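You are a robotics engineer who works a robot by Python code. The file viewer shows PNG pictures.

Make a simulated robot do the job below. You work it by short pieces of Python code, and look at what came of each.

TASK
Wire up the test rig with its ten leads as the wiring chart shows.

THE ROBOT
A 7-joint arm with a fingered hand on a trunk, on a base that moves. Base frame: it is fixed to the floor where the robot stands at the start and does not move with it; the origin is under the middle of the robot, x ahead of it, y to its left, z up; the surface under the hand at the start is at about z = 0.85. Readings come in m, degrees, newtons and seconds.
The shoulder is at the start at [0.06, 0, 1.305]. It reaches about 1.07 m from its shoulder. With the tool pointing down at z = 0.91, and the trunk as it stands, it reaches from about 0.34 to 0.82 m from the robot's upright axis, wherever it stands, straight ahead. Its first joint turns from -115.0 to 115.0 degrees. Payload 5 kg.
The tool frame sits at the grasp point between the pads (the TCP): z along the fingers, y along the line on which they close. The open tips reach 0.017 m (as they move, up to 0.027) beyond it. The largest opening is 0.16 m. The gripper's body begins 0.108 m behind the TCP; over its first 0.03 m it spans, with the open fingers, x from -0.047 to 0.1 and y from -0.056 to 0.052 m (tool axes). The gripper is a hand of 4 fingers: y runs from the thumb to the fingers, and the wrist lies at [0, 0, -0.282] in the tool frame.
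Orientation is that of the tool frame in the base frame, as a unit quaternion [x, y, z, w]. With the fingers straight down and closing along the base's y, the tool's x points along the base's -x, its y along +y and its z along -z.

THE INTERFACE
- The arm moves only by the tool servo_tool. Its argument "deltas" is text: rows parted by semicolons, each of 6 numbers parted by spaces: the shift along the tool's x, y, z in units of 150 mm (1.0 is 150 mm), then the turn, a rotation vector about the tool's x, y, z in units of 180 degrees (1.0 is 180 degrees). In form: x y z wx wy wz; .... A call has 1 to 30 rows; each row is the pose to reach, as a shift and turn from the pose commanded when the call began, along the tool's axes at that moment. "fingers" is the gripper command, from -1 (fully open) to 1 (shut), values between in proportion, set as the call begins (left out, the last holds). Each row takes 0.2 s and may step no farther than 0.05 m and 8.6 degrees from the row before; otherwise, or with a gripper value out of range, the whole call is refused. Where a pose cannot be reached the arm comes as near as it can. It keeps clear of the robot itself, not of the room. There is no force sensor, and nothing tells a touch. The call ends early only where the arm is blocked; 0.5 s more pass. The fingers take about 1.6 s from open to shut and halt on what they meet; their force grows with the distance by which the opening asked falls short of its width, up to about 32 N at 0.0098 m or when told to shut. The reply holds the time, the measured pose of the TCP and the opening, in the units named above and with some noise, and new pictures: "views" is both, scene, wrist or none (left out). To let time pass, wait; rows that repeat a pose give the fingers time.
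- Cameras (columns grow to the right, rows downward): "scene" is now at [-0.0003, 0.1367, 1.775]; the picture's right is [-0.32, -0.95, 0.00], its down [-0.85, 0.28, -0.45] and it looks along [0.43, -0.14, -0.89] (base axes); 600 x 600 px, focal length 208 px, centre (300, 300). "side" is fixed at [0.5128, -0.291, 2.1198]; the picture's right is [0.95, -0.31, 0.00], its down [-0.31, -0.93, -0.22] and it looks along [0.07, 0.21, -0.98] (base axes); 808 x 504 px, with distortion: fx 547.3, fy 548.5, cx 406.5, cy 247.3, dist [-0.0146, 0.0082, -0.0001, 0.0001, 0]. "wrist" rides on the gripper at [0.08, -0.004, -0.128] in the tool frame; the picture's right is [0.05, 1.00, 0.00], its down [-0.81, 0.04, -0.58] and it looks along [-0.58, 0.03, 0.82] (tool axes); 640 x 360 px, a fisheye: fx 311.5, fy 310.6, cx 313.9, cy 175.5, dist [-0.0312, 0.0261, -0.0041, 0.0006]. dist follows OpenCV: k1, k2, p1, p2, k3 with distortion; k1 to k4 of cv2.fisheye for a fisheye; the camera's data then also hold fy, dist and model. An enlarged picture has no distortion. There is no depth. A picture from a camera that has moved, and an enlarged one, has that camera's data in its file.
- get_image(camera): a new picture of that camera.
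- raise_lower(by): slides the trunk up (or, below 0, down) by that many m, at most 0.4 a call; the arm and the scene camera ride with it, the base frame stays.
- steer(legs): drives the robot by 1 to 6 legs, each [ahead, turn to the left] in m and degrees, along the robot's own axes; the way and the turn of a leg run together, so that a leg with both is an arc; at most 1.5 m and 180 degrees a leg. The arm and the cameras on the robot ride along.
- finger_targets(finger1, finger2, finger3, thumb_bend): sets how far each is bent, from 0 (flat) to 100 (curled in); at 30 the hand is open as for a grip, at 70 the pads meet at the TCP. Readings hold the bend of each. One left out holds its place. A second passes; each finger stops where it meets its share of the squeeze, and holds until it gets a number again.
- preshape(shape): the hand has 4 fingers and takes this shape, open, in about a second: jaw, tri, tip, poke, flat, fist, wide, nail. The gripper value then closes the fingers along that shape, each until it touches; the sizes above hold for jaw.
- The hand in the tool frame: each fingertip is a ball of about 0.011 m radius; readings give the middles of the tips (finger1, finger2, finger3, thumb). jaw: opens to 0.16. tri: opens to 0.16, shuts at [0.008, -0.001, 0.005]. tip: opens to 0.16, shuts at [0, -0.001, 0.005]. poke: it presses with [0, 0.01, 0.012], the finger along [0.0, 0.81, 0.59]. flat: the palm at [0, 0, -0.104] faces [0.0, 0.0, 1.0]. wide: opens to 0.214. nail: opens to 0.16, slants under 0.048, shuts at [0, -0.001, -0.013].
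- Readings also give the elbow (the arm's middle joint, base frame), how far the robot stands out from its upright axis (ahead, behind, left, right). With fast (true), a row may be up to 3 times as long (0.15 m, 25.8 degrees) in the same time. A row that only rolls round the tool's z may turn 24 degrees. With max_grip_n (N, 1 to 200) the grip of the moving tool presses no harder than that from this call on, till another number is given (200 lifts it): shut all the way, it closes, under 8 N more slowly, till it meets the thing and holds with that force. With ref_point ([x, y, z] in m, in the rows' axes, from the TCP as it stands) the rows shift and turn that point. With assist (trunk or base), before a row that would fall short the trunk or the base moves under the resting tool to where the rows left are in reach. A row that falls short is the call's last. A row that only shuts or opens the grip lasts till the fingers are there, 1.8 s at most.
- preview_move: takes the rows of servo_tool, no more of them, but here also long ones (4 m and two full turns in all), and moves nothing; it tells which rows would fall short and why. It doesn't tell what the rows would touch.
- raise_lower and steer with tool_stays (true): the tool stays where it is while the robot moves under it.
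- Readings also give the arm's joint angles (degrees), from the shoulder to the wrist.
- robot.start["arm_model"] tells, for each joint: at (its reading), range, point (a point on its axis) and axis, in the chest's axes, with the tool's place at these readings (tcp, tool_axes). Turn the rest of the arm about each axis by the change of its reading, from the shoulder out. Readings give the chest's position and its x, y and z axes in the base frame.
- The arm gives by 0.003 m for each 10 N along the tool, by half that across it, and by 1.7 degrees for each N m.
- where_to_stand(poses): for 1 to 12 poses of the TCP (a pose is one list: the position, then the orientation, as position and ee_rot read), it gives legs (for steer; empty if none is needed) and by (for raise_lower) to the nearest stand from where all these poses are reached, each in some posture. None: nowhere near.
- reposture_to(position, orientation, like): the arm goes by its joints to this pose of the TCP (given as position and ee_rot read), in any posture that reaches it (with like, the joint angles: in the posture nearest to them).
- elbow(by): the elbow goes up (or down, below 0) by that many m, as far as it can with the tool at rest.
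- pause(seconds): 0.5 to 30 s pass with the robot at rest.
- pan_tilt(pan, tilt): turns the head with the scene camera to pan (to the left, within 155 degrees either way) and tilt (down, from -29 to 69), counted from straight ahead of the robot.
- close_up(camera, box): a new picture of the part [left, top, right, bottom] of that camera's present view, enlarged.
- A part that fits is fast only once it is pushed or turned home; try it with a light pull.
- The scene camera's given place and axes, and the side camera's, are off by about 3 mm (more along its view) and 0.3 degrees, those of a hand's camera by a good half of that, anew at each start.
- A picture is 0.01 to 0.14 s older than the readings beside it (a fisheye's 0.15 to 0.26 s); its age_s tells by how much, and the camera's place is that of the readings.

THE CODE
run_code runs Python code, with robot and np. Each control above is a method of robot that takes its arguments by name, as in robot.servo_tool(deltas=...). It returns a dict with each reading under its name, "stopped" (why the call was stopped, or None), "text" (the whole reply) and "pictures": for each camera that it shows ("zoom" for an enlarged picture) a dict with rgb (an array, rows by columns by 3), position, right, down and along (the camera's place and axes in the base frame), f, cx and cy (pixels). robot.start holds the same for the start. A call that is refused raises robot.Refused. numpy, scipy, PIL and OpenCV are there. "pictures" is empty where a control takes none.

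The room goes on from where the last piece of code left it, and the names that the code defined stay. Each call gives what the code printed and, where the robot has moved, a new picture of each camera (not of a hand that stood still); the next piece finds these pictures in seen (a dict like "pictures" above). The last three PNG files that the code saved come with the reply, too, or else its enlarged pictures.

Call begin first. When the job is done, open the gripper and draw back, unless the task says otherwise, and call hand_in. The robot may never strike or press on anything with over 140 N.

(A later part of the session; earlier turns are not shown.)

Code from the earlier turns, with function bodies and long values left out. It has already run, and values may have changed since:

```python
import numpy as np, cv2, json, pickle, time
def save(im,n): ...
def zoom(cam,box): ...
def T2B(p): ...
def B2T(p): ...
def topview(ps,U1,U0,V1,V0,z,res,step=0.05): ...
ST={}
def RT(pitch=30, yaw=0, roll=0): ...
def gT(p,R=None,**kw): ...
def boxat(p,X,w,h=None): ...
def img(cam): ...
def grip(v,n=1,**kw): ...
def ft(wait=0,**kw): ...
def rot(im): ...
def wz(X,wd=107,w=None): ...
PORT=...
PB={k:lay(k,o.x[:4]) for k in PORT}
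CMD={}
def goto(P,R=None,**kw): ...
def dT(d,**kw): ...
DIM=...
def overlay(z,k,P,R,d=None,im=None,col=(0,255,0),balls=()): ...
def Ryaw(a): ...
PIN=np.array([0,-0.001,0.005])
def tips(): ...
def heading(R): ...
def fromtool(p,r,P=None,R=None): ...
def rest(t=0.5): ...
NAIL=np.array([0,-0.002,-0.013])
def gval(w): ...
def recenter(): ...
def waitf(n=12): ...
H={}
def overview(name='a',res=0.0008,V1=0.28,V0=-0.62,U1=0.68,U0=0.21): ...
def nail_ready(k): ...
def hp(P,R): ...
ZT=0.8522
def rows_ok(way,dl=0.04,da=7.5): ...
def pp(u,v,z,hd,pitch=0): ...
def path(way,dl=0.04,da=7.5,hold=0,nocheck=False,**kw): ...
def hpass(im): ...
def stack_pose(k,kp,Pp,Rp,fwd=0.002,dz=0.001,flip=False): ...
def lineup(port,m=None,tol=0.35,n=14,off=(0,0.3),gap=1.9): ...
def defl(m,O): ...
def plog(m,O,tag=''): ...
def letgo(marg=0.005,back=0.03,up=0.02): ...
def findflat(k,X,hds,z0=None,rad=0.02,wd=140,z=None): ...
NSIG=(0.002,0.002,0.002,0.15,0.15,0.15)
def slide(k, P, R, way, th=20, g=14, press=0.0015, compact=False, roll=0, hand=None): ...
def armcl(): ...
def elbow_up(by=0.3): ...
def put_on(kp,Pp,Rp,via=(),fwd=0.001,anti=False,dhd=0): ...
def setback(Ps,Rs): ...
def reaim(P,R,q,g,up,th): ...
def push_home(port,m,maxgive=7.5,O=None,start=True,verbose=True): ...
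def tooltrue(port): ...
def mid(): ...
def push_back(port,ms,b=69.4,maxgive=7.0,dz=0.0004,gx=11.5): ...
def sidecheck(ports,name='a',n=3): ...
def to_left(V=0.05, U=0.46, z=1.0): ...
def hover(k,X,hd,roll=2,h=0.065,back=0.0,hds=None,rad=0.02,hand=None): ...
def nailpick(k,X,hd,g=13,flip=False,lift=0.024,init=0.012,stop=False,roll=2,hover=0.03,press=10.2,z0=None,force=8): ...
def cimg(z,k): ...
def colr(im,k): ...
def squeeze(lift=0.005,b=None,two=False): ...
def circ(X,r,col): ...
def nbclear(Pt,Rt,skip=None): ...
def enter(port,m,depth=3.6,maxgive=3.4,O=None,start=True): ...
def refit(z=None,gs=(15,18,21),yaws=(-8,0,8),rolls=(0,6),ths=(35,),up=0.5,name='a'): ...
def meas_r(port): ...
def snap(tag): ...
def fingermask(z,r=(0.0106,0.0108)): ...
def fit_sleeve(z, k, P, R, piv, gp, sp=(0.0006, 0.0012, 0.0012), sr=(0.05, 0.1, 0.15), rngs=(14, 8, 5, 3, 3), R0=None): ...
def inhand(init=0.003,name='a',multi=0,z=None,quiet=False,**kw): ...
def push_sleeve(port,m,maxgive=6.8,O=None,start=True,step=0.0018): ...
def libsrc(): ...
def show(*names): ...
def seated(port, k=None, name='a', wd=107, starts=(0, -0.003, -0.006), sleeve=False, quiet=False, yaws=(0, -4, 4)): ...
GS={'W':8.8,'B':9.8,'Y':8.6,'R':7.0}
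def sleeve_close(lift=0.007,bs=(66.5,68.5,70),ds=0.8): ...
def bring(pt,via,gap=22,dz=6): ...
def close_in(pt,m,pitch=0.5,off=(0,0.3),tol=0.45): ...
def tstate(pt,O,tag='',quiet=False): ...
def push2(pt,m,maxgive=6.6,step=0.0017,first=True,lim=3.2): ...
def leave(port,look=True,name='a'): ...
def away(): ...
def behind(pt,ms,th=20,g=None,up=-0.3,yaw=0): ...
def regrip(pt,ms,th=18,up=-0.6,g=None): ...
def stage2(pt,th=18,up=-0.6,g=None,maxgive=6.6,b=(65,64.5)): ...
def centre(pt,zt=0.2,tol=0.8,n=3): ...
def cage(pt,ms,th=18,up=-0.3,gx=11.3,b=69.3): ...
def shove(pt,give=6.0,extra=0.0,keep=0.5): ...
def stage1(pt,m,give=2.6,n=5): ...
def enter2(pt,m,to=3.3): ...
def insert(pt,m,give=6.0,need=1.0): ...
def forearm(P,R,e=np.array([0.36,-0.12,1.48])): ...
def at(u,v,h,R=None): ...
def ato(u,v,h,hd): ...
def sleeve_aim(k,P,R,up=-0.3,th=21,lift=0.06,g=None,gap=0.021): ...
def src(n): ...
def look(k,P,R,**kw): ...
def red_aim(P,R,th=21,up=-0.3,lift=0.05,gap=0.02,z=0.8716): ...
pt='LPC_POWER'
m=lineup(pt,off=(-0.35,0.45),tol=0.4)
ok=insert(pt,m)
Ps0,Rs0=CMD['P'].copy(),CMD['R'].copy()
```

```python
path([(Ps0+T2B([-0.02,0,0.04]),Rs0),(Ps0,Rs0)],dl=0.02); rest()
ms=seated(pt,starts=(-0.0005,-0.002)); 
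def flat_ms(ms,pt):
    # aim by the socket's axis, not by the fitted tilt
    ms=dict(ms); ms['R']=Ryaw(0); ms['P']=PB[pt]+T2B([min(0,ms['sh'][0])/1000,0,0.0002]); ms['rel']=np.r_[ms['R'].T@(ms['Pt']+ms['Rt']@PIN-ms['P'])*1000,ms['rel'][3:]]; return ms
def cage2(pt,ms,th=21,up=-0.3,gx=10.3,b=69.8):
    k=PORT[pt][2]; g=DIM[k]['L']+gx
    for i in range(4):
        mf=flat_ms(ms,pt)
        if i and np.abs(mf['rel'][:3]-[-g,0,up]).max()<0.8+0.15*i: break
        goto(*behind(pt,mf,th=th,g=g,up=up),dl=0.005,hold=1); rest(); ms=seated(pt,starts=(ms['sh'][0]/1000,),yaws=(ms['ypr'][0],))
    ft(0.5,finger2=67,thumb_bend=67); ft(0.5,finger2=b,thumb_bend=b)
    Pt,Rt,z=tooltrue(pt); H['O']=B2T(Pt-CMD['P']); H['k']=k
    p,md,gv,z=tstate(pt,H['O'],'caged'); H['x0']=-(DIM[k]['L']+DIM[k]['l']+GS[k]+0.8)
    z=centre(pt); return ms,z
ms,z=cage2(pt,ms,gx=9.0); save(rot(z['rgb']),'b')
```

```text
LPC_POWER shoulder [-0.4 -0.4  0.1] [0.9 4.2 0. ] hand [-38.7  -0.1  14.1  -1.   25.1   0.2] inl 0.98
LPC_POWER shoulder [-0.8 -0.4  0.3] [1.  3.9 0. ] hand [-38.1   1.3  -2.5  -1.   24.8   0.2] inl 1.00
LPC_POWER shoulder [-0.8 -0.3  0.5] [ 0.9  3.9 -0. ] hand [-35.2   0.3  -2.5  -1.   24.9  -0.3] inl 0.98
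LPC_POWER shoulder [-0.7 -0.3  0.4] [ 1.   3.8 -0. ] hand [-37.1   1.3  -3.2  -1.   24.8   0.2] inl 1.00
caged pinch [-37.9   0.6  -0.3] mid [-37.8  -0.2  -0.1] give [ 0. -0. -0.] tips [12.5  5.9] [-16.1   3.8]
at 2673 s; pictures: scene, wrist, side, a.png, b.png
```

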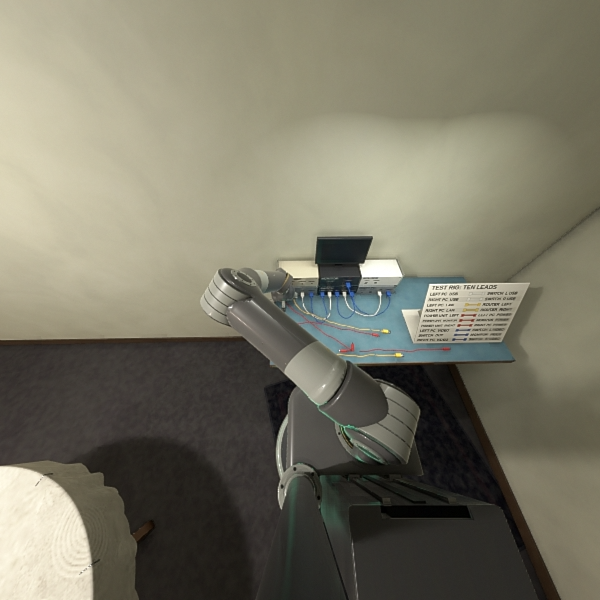

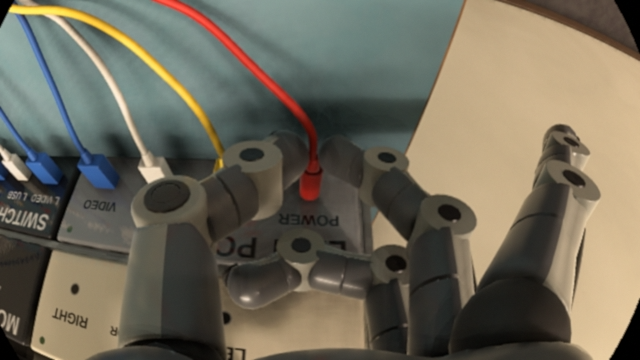

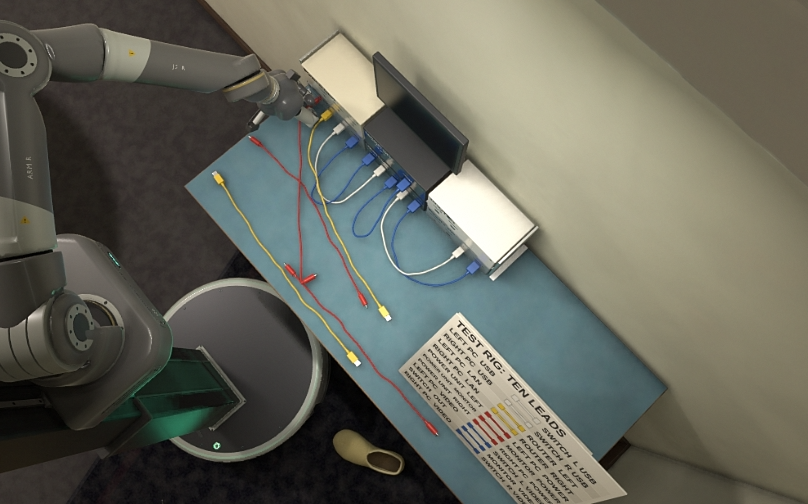

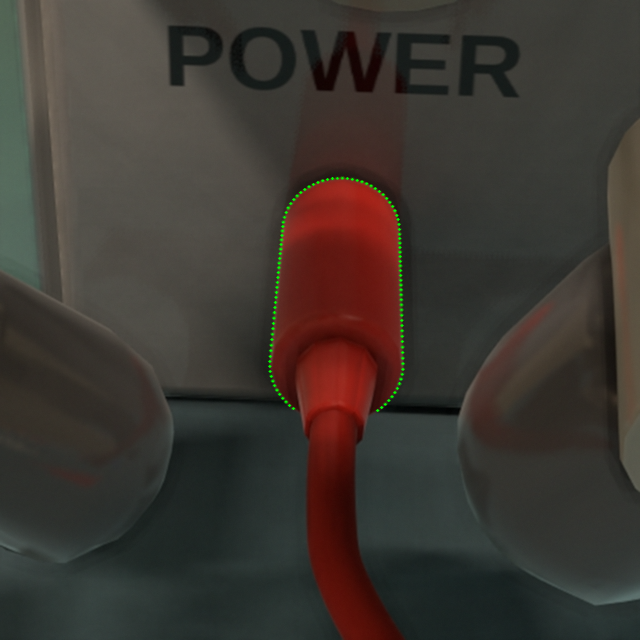

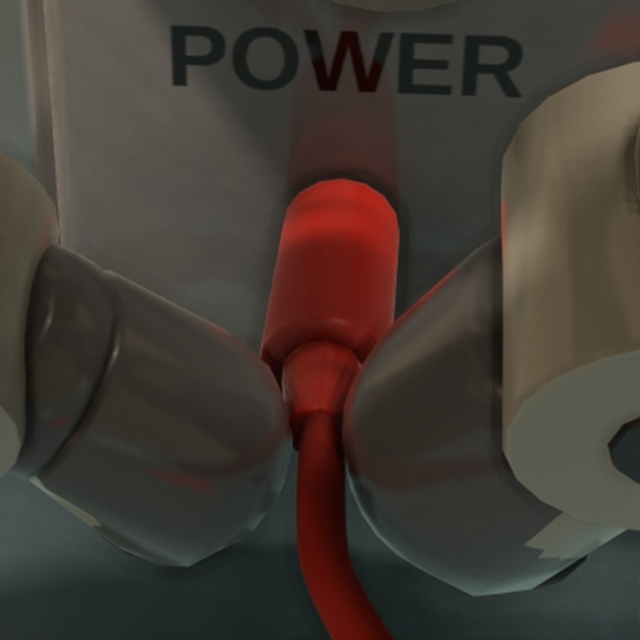

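```python
ft(0.5,finger2=68,thumb_bend=68)
dT([0.0012,0,0.0016],hold=1,nocheck=True); rest(); ft(0.5,finger2=70.5,thumb_bend=70.5); p,md,gv,z=tstate(pt,H['O'],'gripped'); im0=rot(z['rgb'])
z=centre(pt,zt=-0.2,tol=0.6); save(np.hstack([im0,rot(z['rgb'])]),'b')
p,md,gv=shove(pt,give=6.0)
```

```text
gripped pinch [-36.9   0.7   1.4] mid [-36.8   0.4   1.4] give [-0.2  0.1  0.1] tips [10.9  6.3] [-13.4   3.7]
centred pinch [-37.   -0.1   0.3] mid [-36.9  -0.3   0.3] give [-0.2 -0.4  0.3] tips [10.9  6.3] [-13.4   3.7]
before pinch [-37.   -0.1   0.3] mid [-36.9  -0.3   0.3] give [-0.2 -0.4  0.3] tips [10.9  6.3] [-13.4   3.7]
after 7.5 pinch [-35.8  -0.5  -0. ] mid [-36.1  -0.3  -1. ] give [-0.1 -0.9  0. ] tips [11.8  7.4] [-13.4   4.1]
at 2680 s; pictures: scene, wrist, side, b.png, a.png
```

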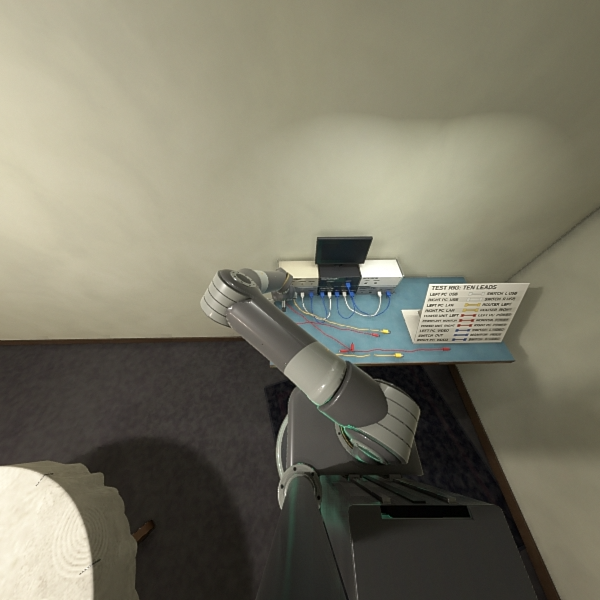

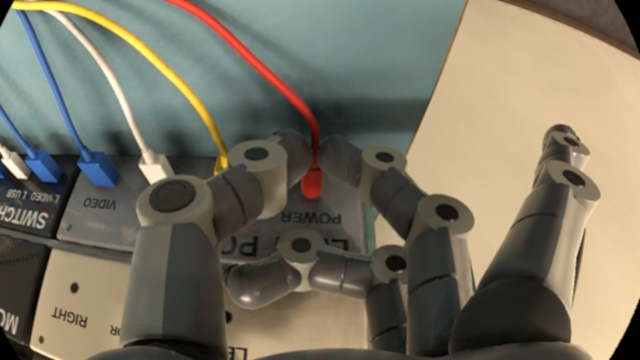

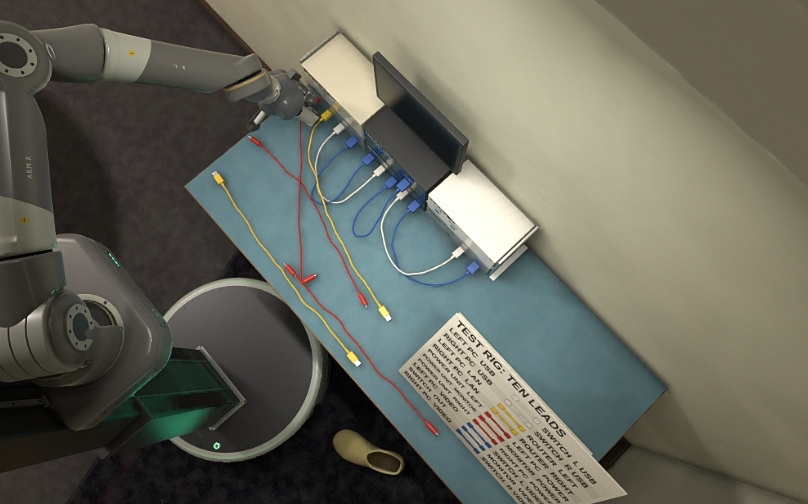

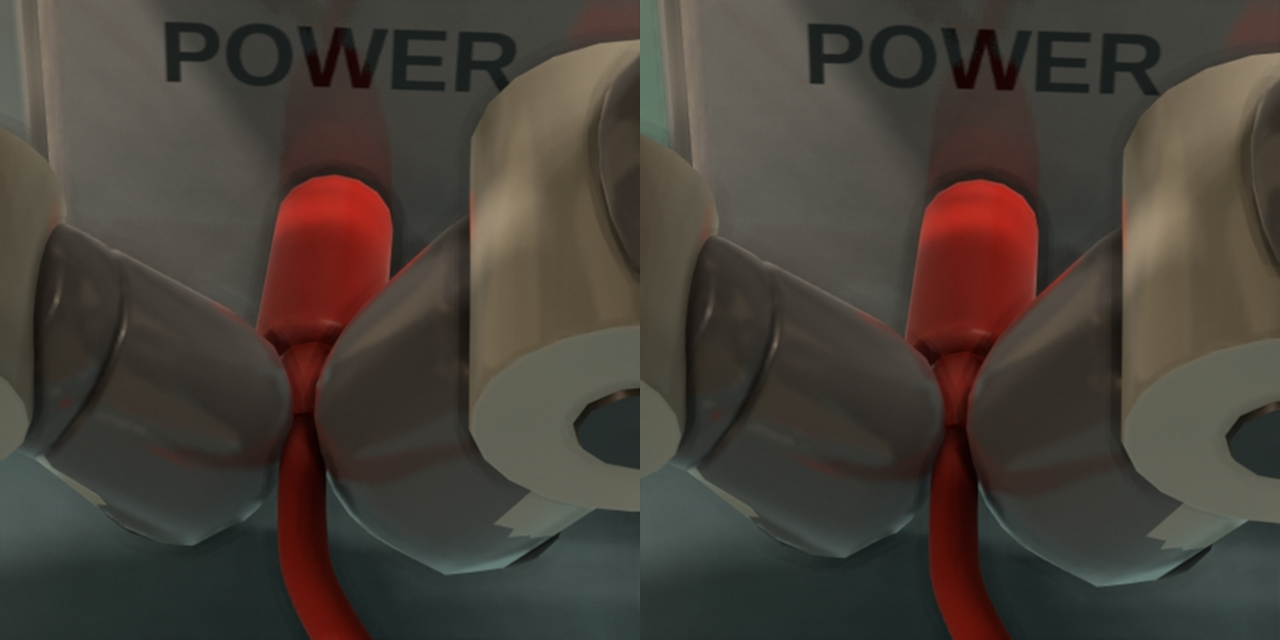

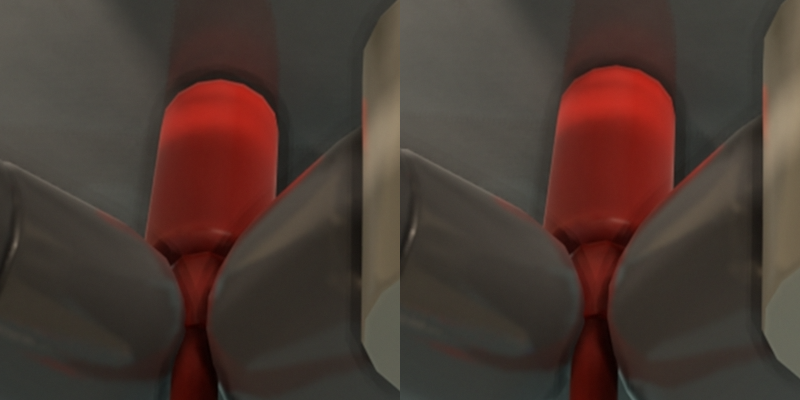

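```python
ms=leave(pt,name='a'); Ps0,Rs0=CMD['P'].copy(),CMD['R'].copy()
away(); dT([-0.06,0.03,0.03],dl=0.02); rest(); sidecheck([pt,'LPC_LAN','LPC_USB'],'c')
```

```text
LPC_POWER shoulder [ 0.6 -0.3 -0.1] [-0.1  1.3  0. ] hand [-40.6  -0.2  16.4   0.   22.2   0.1] inl 0.92
at 2687 s; pictures: scene, wrist, side, a.png, c.png
```

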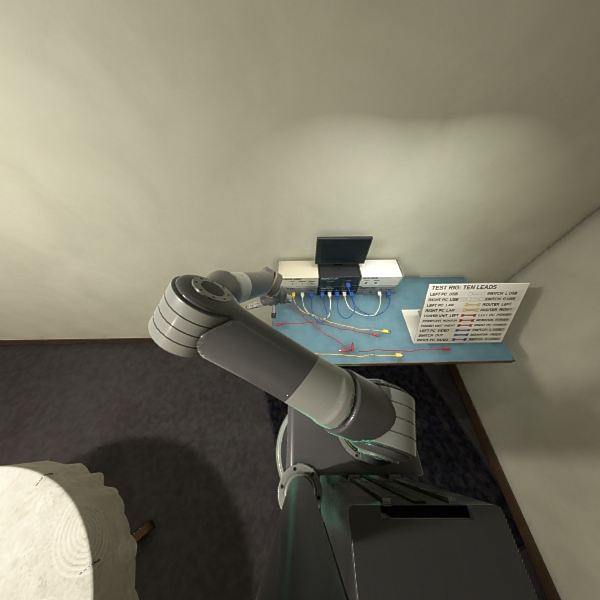

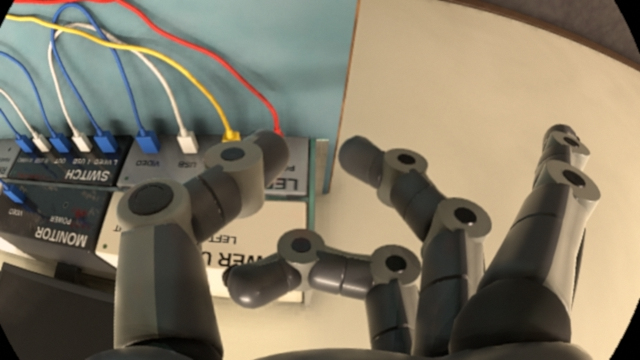

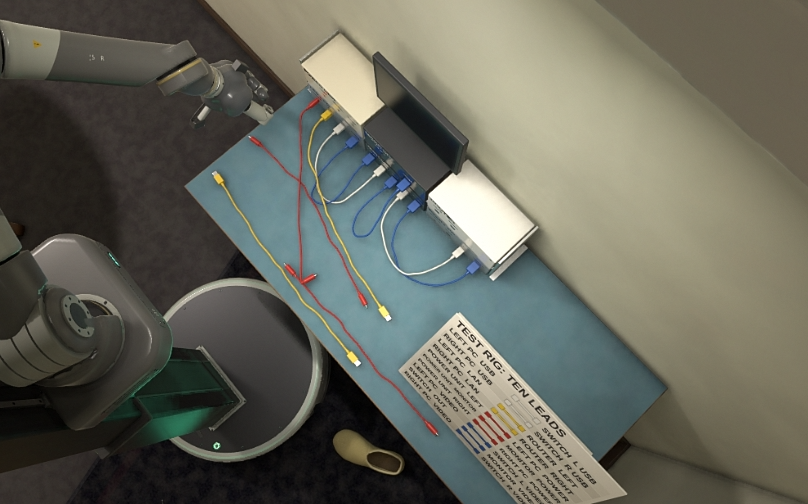

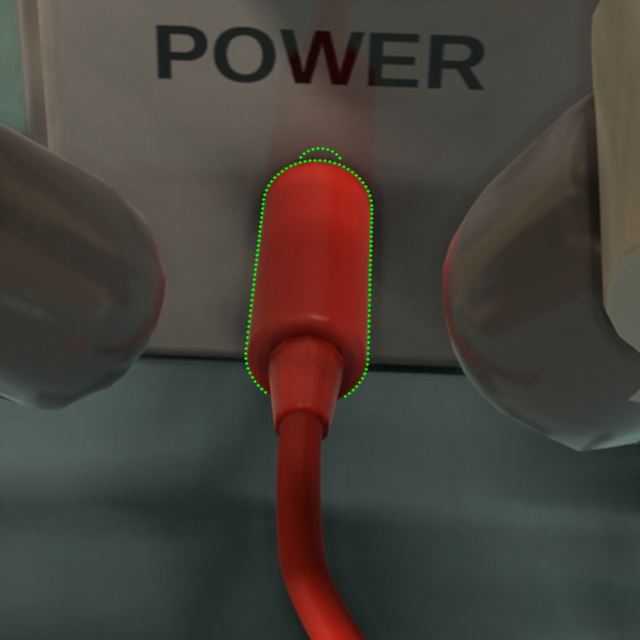

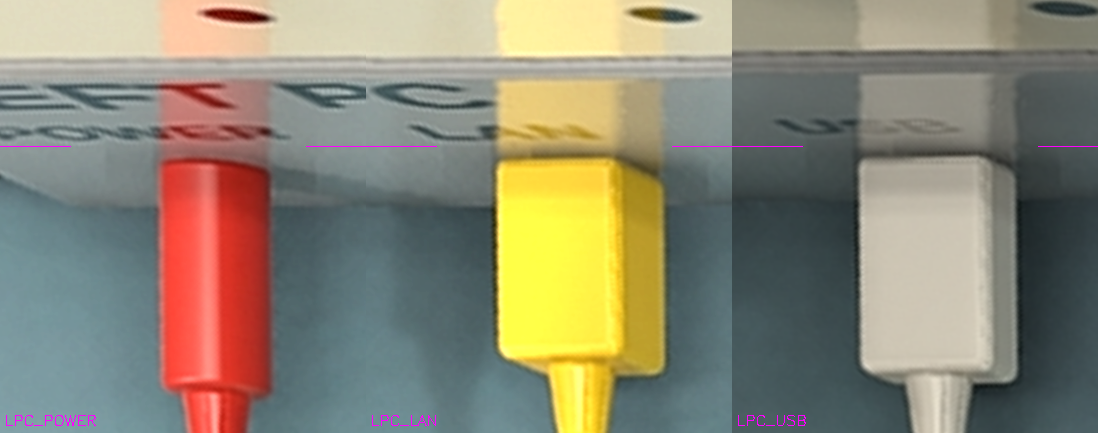

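```python
s=img('side'); z1=zoom('side',boxat(s,T2B([.315,-.16,ZT]),135))
im=topview([z1],.37,.26,-.09,-.23,ZT+.005,0.00018,step=0); save(im,'a')
s2=img('scene'); z2=zoom('scene',boxat(s2,T2B([.315,-.16,ZT]),100)); save(z2['rgb'],'b')
st=robot.start['pictures']; print(st.keys())
save(topview([st['side']],.68,.22,.25,-.65,ZT,0.0008,step=0),'c')
```

```text
dict_keys(['scene', 'wrist', 'side'])
at 2687 s; pictures: a.png, b.png, c.png
```

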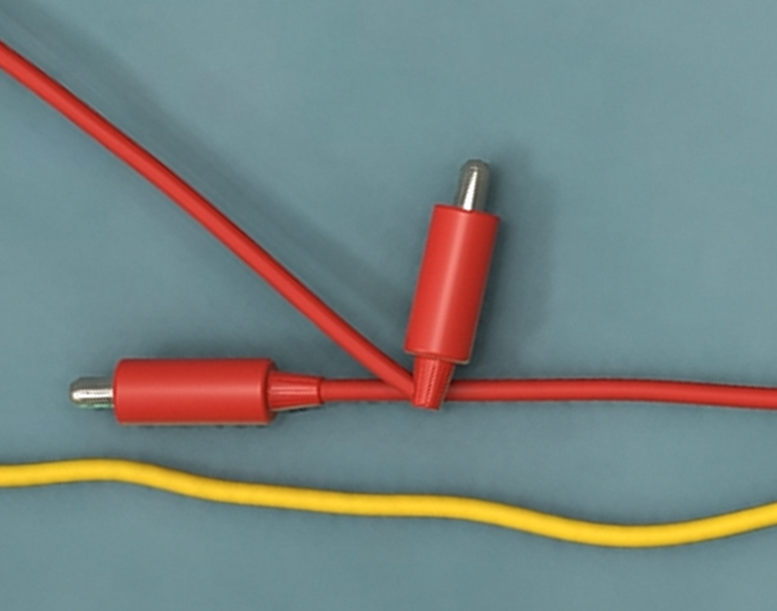

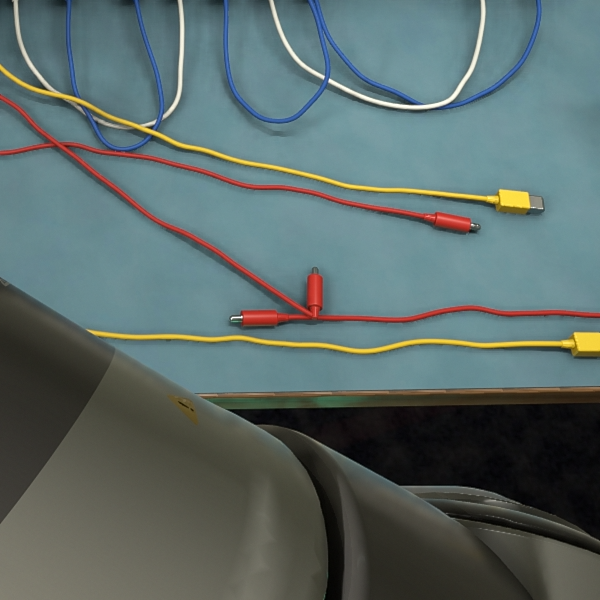

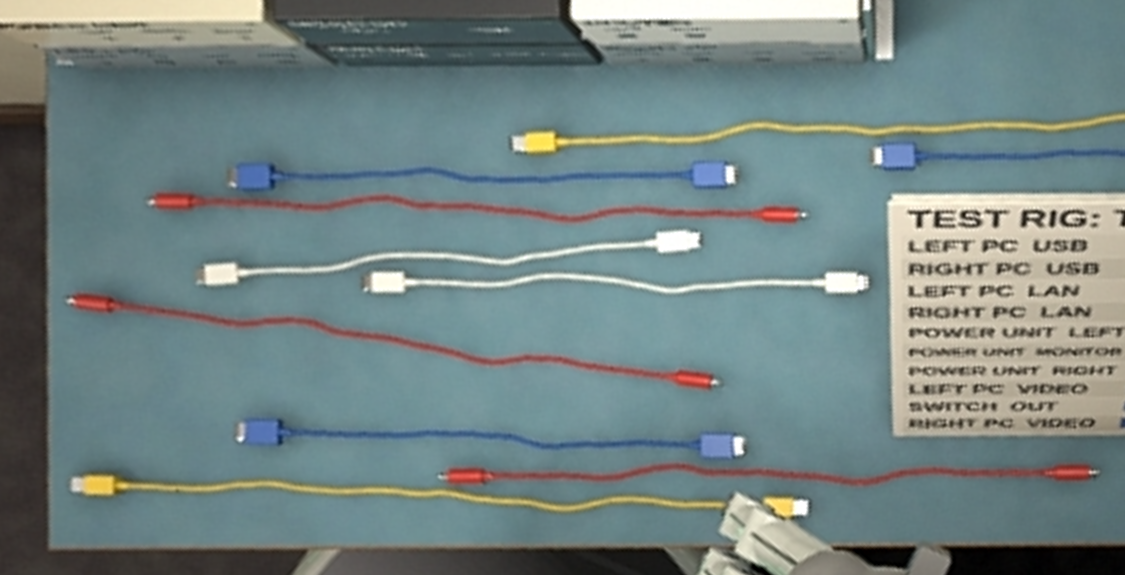

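```python
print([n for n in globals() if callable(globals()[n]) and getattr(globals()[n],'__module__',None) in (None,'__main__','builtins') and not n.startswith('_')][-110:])
show('to_right','park','elbow_up','armcl','release_nail','rows_ok','place_edge','pp','hp')
```

```text
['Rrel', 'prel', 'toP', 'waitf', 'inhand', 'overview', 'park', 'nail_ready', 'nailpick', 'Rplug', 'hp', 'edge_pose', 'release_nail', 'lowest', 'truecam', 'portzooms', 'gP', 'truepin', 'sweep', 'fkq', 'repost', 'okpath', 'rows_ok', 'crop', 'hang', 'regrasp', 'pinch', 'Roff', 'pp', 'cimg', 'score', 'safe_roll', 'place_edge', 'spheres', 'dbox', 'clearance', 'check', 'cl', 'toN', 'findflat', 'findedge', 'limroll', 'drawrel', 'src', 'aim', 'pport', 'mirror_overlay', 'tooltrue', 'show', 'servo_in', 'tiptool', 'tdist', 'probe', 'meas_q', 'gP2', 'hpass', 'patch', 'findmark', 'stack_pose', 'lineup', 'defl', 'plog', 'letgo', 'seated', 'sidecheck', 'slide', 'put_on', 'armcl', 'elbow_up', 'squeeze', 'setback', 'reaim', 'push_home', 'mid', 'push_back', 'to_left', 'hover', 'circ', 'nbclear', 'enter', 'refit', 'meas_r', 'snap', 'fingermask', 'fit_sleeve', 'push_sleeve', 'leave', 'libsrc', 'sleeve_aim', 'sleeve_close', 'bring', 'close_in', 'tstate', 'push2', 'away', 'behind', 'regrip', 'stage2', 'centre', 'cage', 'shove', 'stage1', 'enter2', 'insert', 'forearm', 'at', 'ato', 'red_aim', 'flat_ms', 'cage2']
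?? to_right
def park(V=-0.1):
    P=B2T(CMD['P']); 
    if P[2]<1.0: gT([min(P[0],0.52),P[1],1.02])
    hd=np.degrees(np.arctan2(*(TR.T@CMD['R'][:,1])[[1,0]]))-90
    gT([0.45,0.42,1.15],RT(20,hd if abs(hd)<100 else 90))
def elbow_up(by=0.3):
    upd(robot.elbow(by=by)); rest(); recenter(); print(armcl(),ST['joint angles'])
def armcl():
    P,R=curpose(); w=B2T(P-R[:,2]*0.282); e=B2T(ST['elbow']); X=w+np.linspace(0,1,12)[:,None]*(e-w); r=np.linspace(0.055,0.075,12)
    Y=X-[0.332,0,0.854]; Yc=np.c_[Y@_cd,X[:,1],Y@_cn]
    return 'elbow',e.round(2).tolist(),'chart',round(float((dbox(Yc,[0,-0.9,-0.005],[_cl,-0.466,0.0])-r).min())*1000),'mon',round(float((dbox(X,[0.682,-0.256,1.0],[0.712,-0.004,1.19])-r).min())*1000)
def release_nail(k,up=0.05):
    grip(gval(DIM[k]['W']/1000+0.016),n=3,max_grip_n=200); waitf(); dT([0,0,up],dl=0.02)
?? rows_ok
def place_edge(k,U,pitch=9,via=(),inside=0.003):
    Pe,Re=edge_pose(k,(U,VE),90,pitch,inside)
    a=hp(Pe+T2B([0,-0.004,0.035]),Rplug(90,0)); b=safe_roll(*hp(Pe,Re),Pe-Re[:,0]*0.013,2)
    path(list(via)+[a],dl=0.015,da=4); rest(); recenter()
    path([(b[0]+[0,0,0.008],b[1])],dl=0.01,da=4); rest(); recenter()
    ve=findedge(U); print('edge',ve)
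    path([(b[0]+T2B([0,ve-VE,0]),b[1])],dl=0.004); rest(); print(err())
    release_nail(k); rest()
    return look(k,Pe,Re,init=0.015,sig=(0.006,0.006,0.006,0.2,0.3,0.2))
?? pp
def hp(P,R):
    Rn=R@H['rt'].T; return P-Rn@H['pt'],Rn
at 2687 s; pictures: none, as the robot has not moved
```

```python
gT([.47,.10,1.03],RT(20,0)); nail_ready('R')
way=[(T2B([.44,-.15,1.03]),RT(10,-30)),(T2B([.41,-.28,1.0]),RT(0,-70))]
print(rows_ok(way)); path(way); rest(); print(armcl())
Py,Ry,q=hover('Y',(.396,-.345),-98,back=-.01); print(armcl(),ST['joint angles'])
```

```text
True
('elbow', [0.31, 0.02, 1.51], 'chart', 207, 'mon', 233)
found Y [ 0.3952 -0.3586  0.8581] [-97.8   2.1   0. ] inl 1.00
('elbow', [0.35, -0.04, 1.44], 'chart', 125, 'mon', 247) [-11.2, 65.6, -51.6, 113.4, -84.9, -54.6, 110.9]
at 2701 s; pictures: scene, wrist, side, a.png
```

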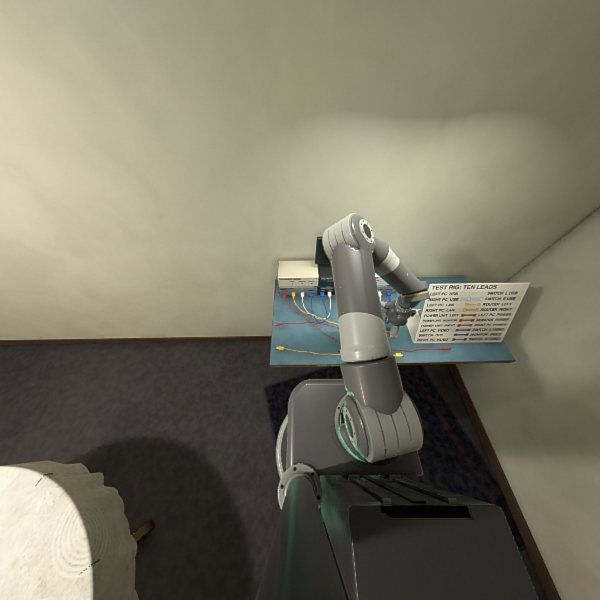

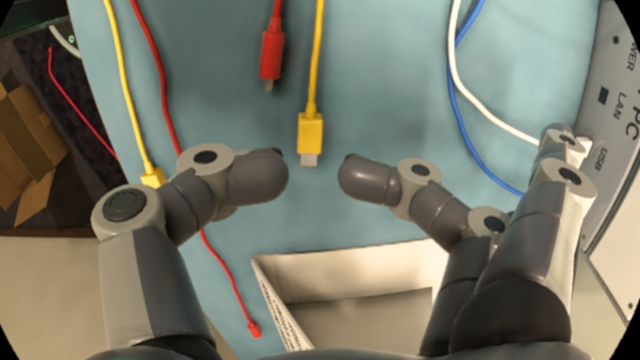

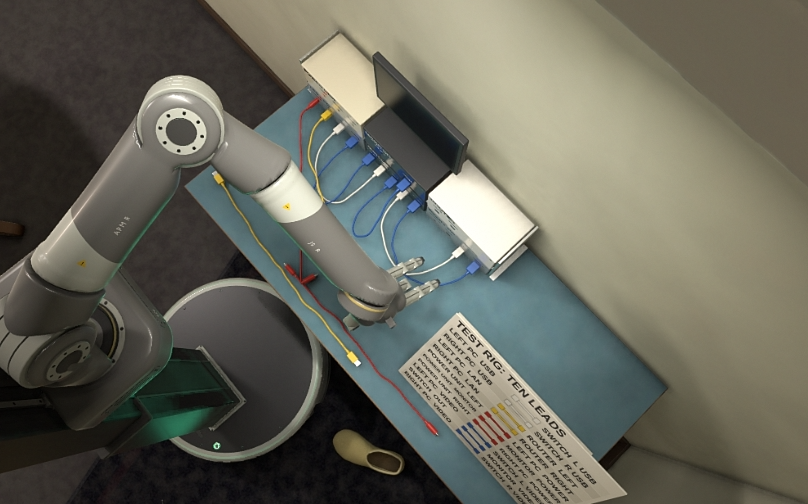

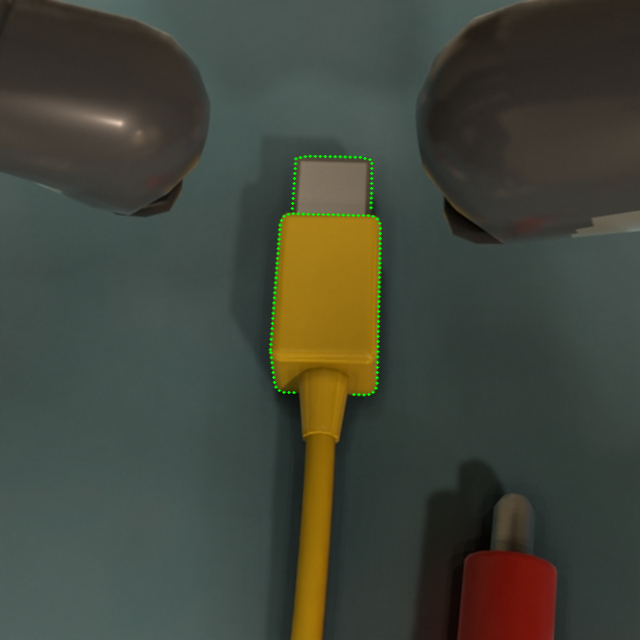

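```python
R=RT(0,-100,2); way=[(T2B([.380,-.285,ZT+.075])-R@NAIL,R)]
print(rows_ok(way)); path(way); rest()
ok=nailpick('R',(.378,-.301),-100,g=14,press=12.8); print(ok)
```

```text
True
found R [ 0.3784 -0.3075  0.8568] [-103.7    3.3   -0.1] inl 0.86
[-14.3   0.6   7.5] h 13.5 inl 0.81
   in hand [-13.4   1.4  -8.6] [0.6 2.5 1.9] inl 0.68 sc 97 T [ 0.377  -0.3079  0.8779] [-103.9    2.5    0. ]
gap 27.0 [10.0, 74.0, 14.0, 85.0]
True
at 2712 s; pictures: scene, wrist, side, a.png
```

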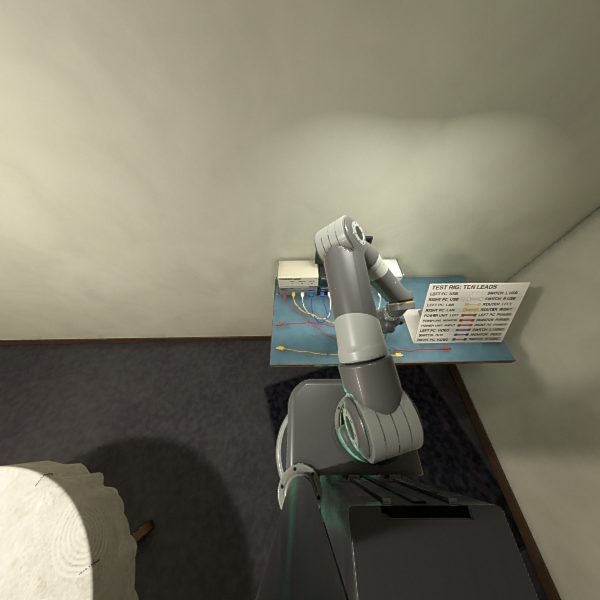

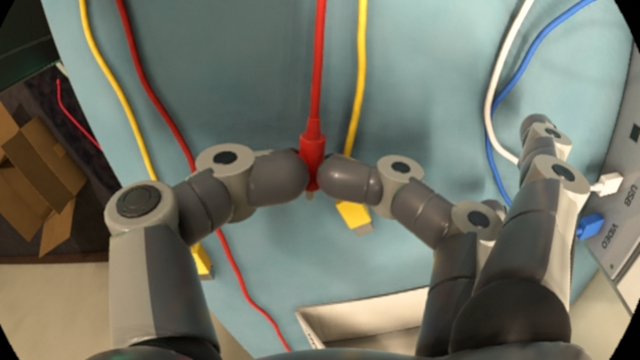

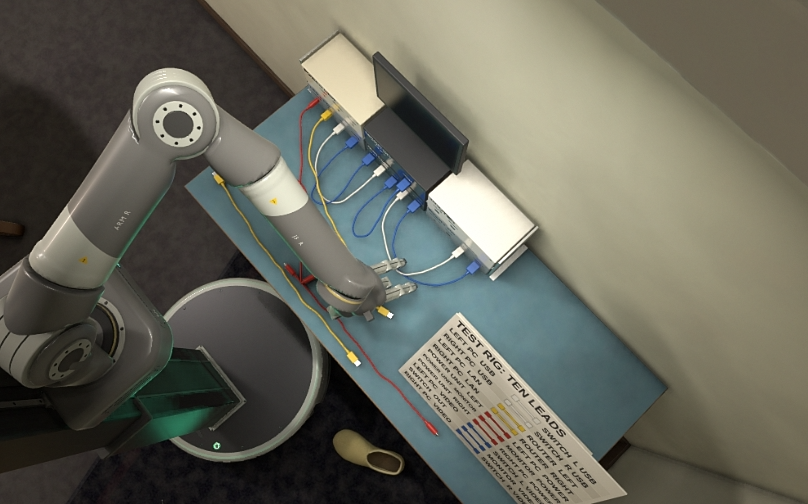

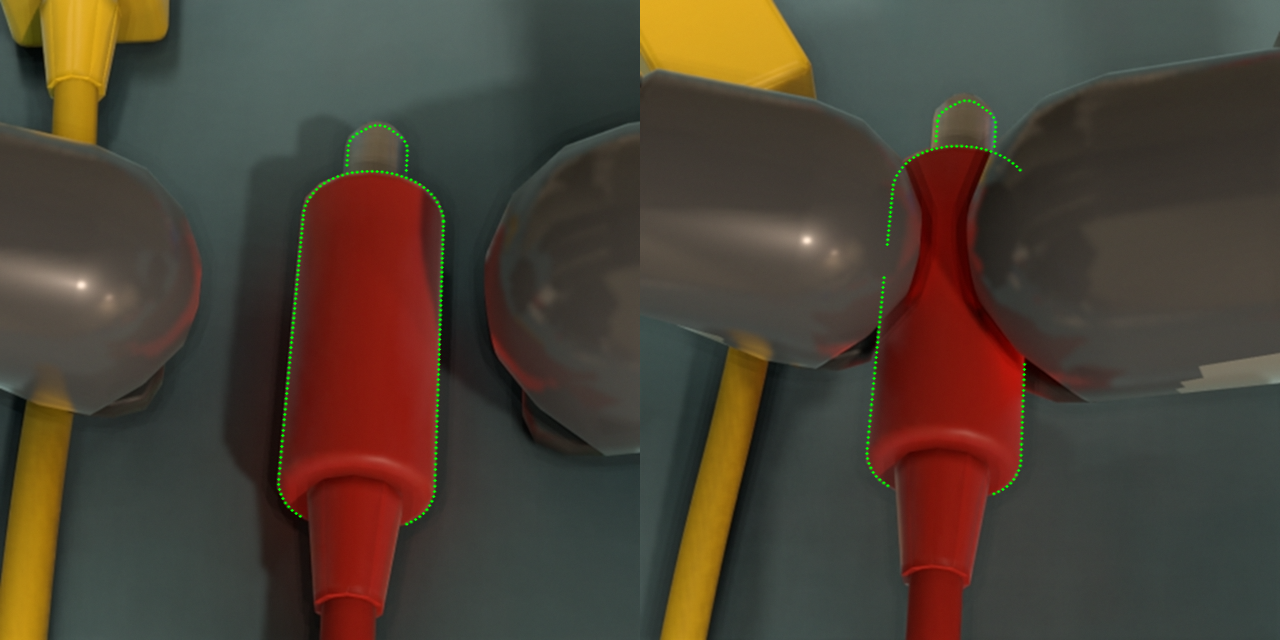

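```python
s=img('side'); z1=zoom('side',boxat(s,T2B([.40,-.345,ZT]),135)); save(topview([z1],.46,.33,-.27,-.41,ZT+.01,0.00022,step=0),'b')
Py,Ry,q=findflat('Y',(.399,-.345),[-65,-75,-55],rad=0.015); print(ST['bend'],tips())
```

```text
found Y [ 0.4007 -0.3567  0.8589] [-74.2   0.8  -0. ] inl 0.73
[10.0, 74.0, 14.0, 85.0] (array([-0.0003,  0.012 , -0.012 ]), array([ 0.0004, -0.015 , -0.0126]))
at 2712 s; pictures: b.png, a.png
```

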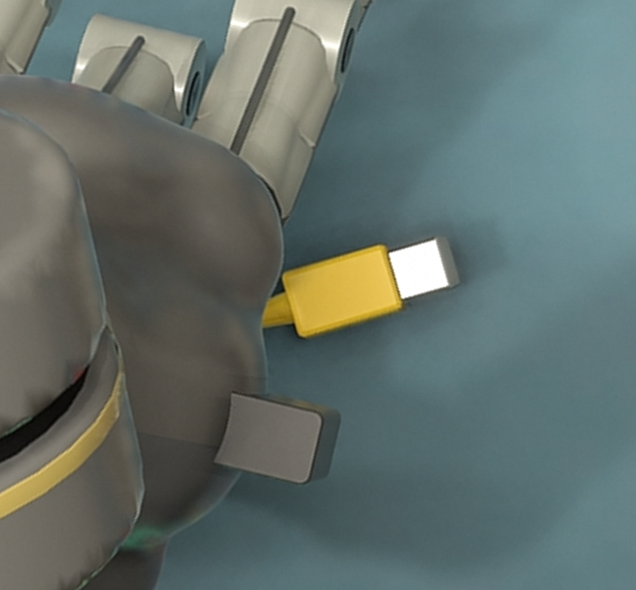

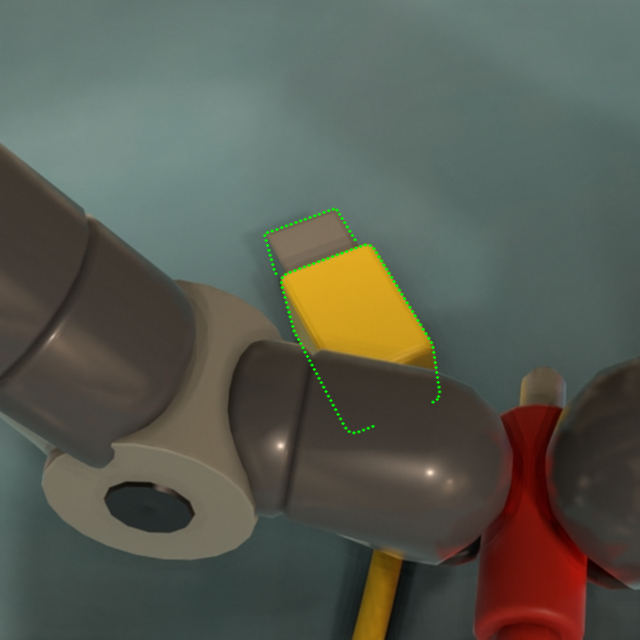

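```python
open('lib66.py','w').write('''
def inhand_z(zc,init=0.004):
    q=inhand(init=init,sig=NSIG,quiet=True); k=H['k']; c=np.array([0.08,-0.004,-0.128]); C=H['pt']-H['rt'][:,0]*DIM[k]['L']/2000
    d=((zc-c[2])/(C[2]-c[2])-1)*(C-c); H['pt']=H['pt']+d; H['P'],H['R']=fromtool(H['pt'],H['rt']); print('  in hand',(H['pt']*1000).round(1),'shift',(d*1000).round(1),'T',B2T(H['P']),'inl %.2f'%q['inl']); return q
def put_red(Pp,Rp,via=(),fwd=0.001,dhd=0,anti=False,side=0.0):
    k='R'; Ps,Rs=stack_pose(k,'Y',Pp,Rp,fwd=0,flip=anti,dz=0.0008)
    C=Ps-Rs[:,0]*DIM[k]['L']/2000; Rs=Ryaw(heading(Rs)+dhd); Ps=C+Rs[:,0]*(DIM[k]['L']/2000+fwd)+Rs[:,1]*side
    if len(via): path(list(via),dl=0.012,da=4); rest(); recenter(); inhand(init=0.005,sig=NSIG)
    zc=(H['pt']-H['rt'][:,0]*DIM[k]['L']/2000)[2]
    path([hp(Ps+[0,0,0.007],Rs)],dl=0.012,da=4); rest(); recenter(); inhand_z(zc)
    path([hp(Ps,Rs)],dl=0.006,hold=1); rest(); q=inhand_z(zc)
    d=Ps-H['P']
    if np.abs(d).max()>0.0016: goto(CMD['P']+d*0.7,hold=1); rest(); q=inhand_z(zc)
    im0=rot(overlay(q['z'],'Y',Pp,Rp,im=rot(q['im']).copy(),col=(255,0,255)))
    grip(gval(DIM[k]['W']/1000+0.012),n=3,max_grip_n=200); waitf(); rest(1); dT([0,0,0.02],dl=0.008); rest()
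    C=B2T(Ps-Rs[:,0]*0.015); h=heading(Rs)
    P,R,q=findflat('R',C,[h,h-12,h+12],z0=ZT+0.01285,rad=0.010,wd=110); save(np.hstack([im0,q['im']]),'a')
    c=np.array(q['z']['position']); P=P+(0.8716-P[2])/(P[2]-c[2])*(P-c); d=Rs.T@(P-Ps)*1000; print('moved',d.round(1),round(heading(R)-heading(Rs),1))
    return P,Ryaw(heading(R))
''')
exec(open('lib66.py').read())
P,R=put_red(Py,Ry,via=[pp(.392,-.312,.886,-98),pp(.398,-.322,.886,-93)],fwd=0.002,dhd=-18)
```

```text
in hand [-14.3   1.2  -7.7] [0.1 0.9 2. ] inl 0.63 sc 96 T [ 0.4018 -0.322   0.8866] [-92.4  -1.9  -0. ]
  in hand [-14.3  -1.9  -2.3] shift [-0.3  0.   0.4] T [ 0.3977 -0.3586  0.8792] inl 0.66
  in hand [-14.4  -2.2  -2.3] shift [-0.5  0.   0.7] T [ 0.3967 -0.3606  0.8697] inl 0.63
  in hand [-14.4  -2.2  -2.3] shift [-0.5  0.   0.7] T [ 0.3963 -0.3615  0.8717] inl 0.66
found R [ 0.3981 -0.362   0.8691] [-94.2   1.6   0.1] inl 0.88
moved [-0.8  1.2 -0.2] -2.0
at 2723 s; pictures: scene, wrist, side, a.png
```

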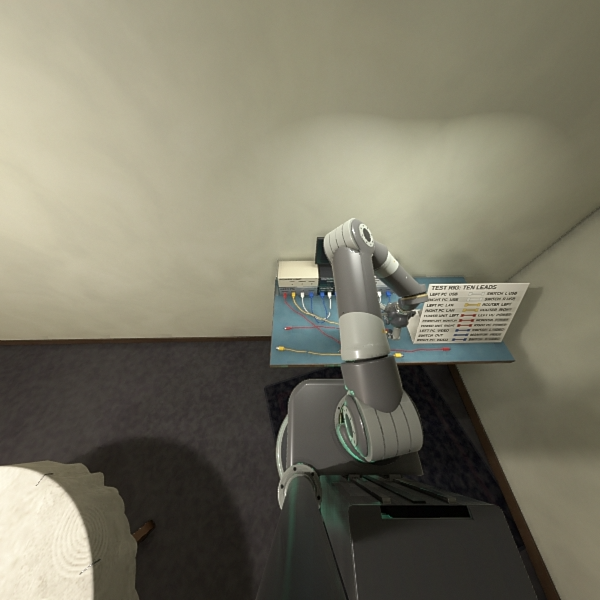

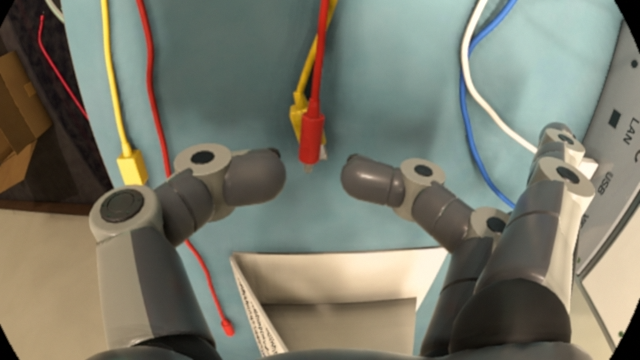

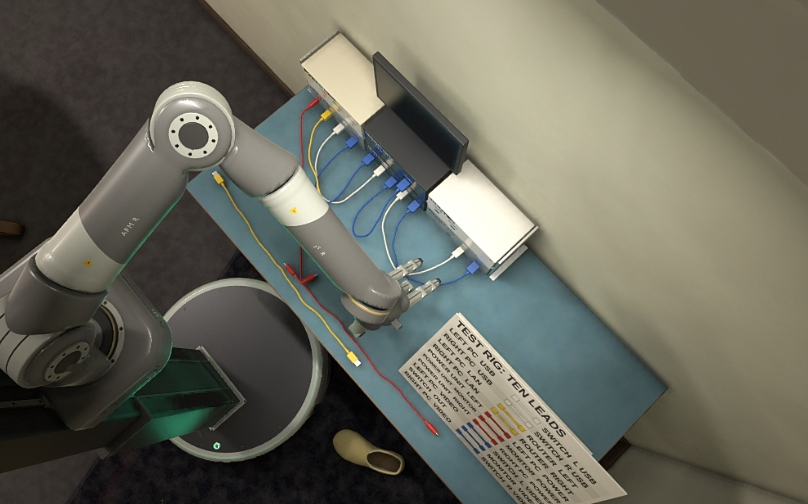

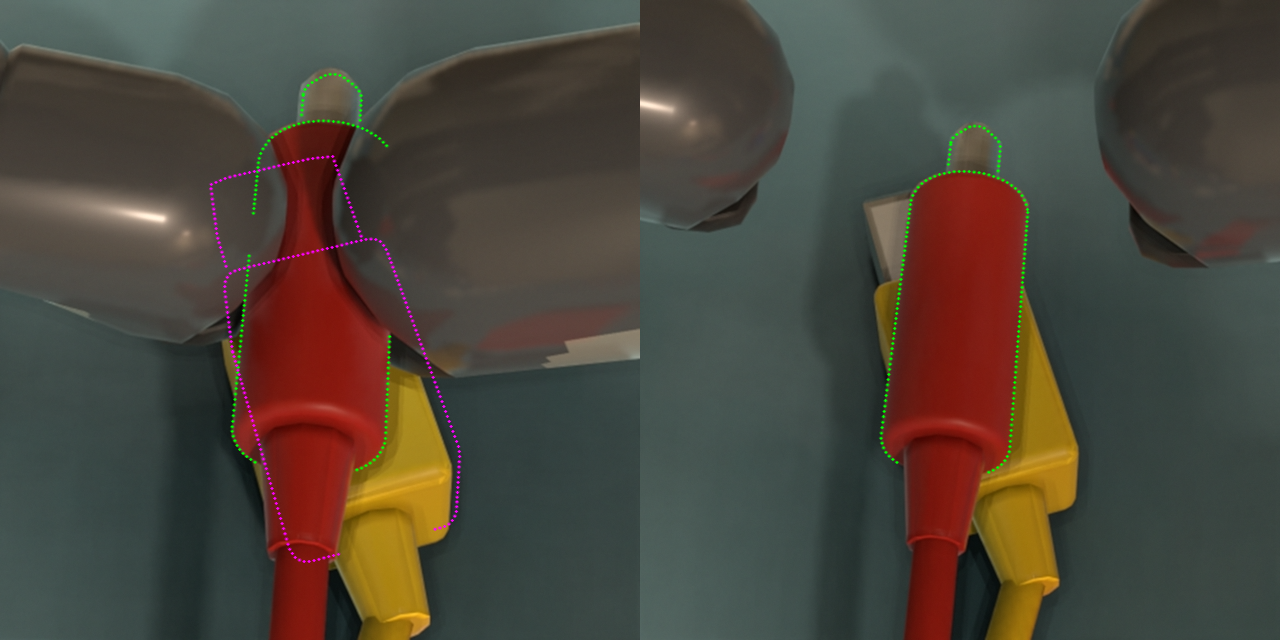

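```python
def pedclear(P,R,Py,Ry,g=35,up=-0.3):
    out=[]
    Ryf=Ryaw(heading(Ry)); Pyf=Py.copy(); Pyf[2]=P[2]-0.0124
    for s in (1,-1):
        row=[]
        for y in (21,18,15,12.3):
            c=P+R@np.array([-g,s*y,up])/1000; l=Ryf.T@(c-Pyf)*1000
            d=np.maximum(np.maximum(np.array([-24,-7.5,-6.4])+1.5-l,l-np.array([0,7.5,6.4])+1.5),0); row.append(round(np.linalg.norm(d)-1.5-11,1))
        out.append(row)
    return out
z=wz(P-R[:,0]*0.02,110)
Py2,Ry2=Py+T2B([-0.0,-0.0,0]),Ry
save(rot(overlay(z,'Y',Py2,Ry2,col=(255,0,255))),'a')
print(pedclear(P,R,Py2,Ry2), R.T@(Py2-P)*1000)
```

```text
[[np.float64(10.8), np.float64(8.2), np.float64(5.7), np.float64(3.6)], [np.float64(4.8), np.float64(3.2), np.float64(2.1), np.float64(1.3)]] [ -3.8526   2.3991 -12.6607]
at 2723 s; pictures: a.png
```

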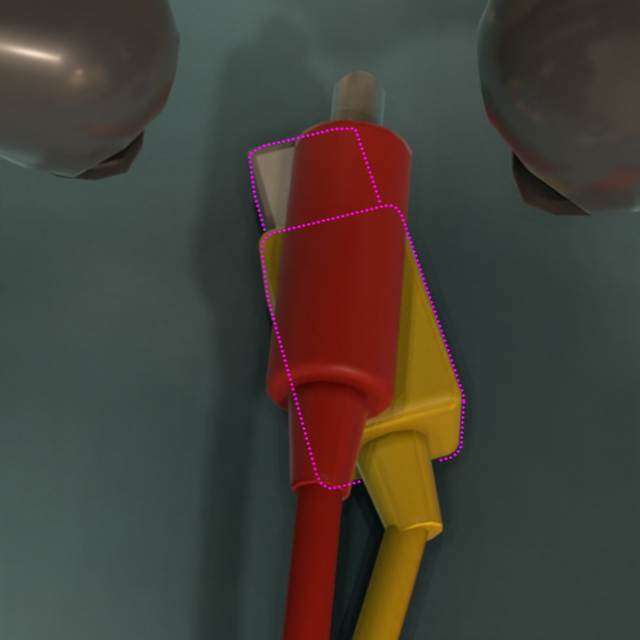

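```python
red_aim(P,R,lift=0.04,th=23,up=0.5); print(armcl())
```

```text
hand [0.0, 65.0, 100.0, 65.0] (array([0.0002, 0.0197, 0.0059]), array([ 0.0001, -0.0228,  0.0036]))
plug R T [ 0.3979 -0.3633  0.8686] ypr [-94.3  -0.3   0. ] inl 1.00 n 194
    pinned by [0.2 3.7 3.1]
plug R T [ 0.398  -0.363   0.8705] ypr [-94.2  -0.2  -0. ] inl 0.98 n 178
    pinned by [0.1 1.6 1.1]
plug R T [ 0.3991 -0.3627  0.8709] ypr [-94.2  -0.2   0. ] inl 0.98 n 170
    pinned by [0.1 1.2 0.8]
(array([-35.1239,   0.6565,   0.4436]), array([-0.1, 23. , -0.1])) [(6.1, 'f2', 'table'), (7.3, 'th', 'table'), (15.6, 'f1', 'table')]
('elbow', [0.33, 0.09, 1.37], 'chart', 210, 'mon', 216)
at 2737 s; pictures: scene, wrist, side, a.png
```

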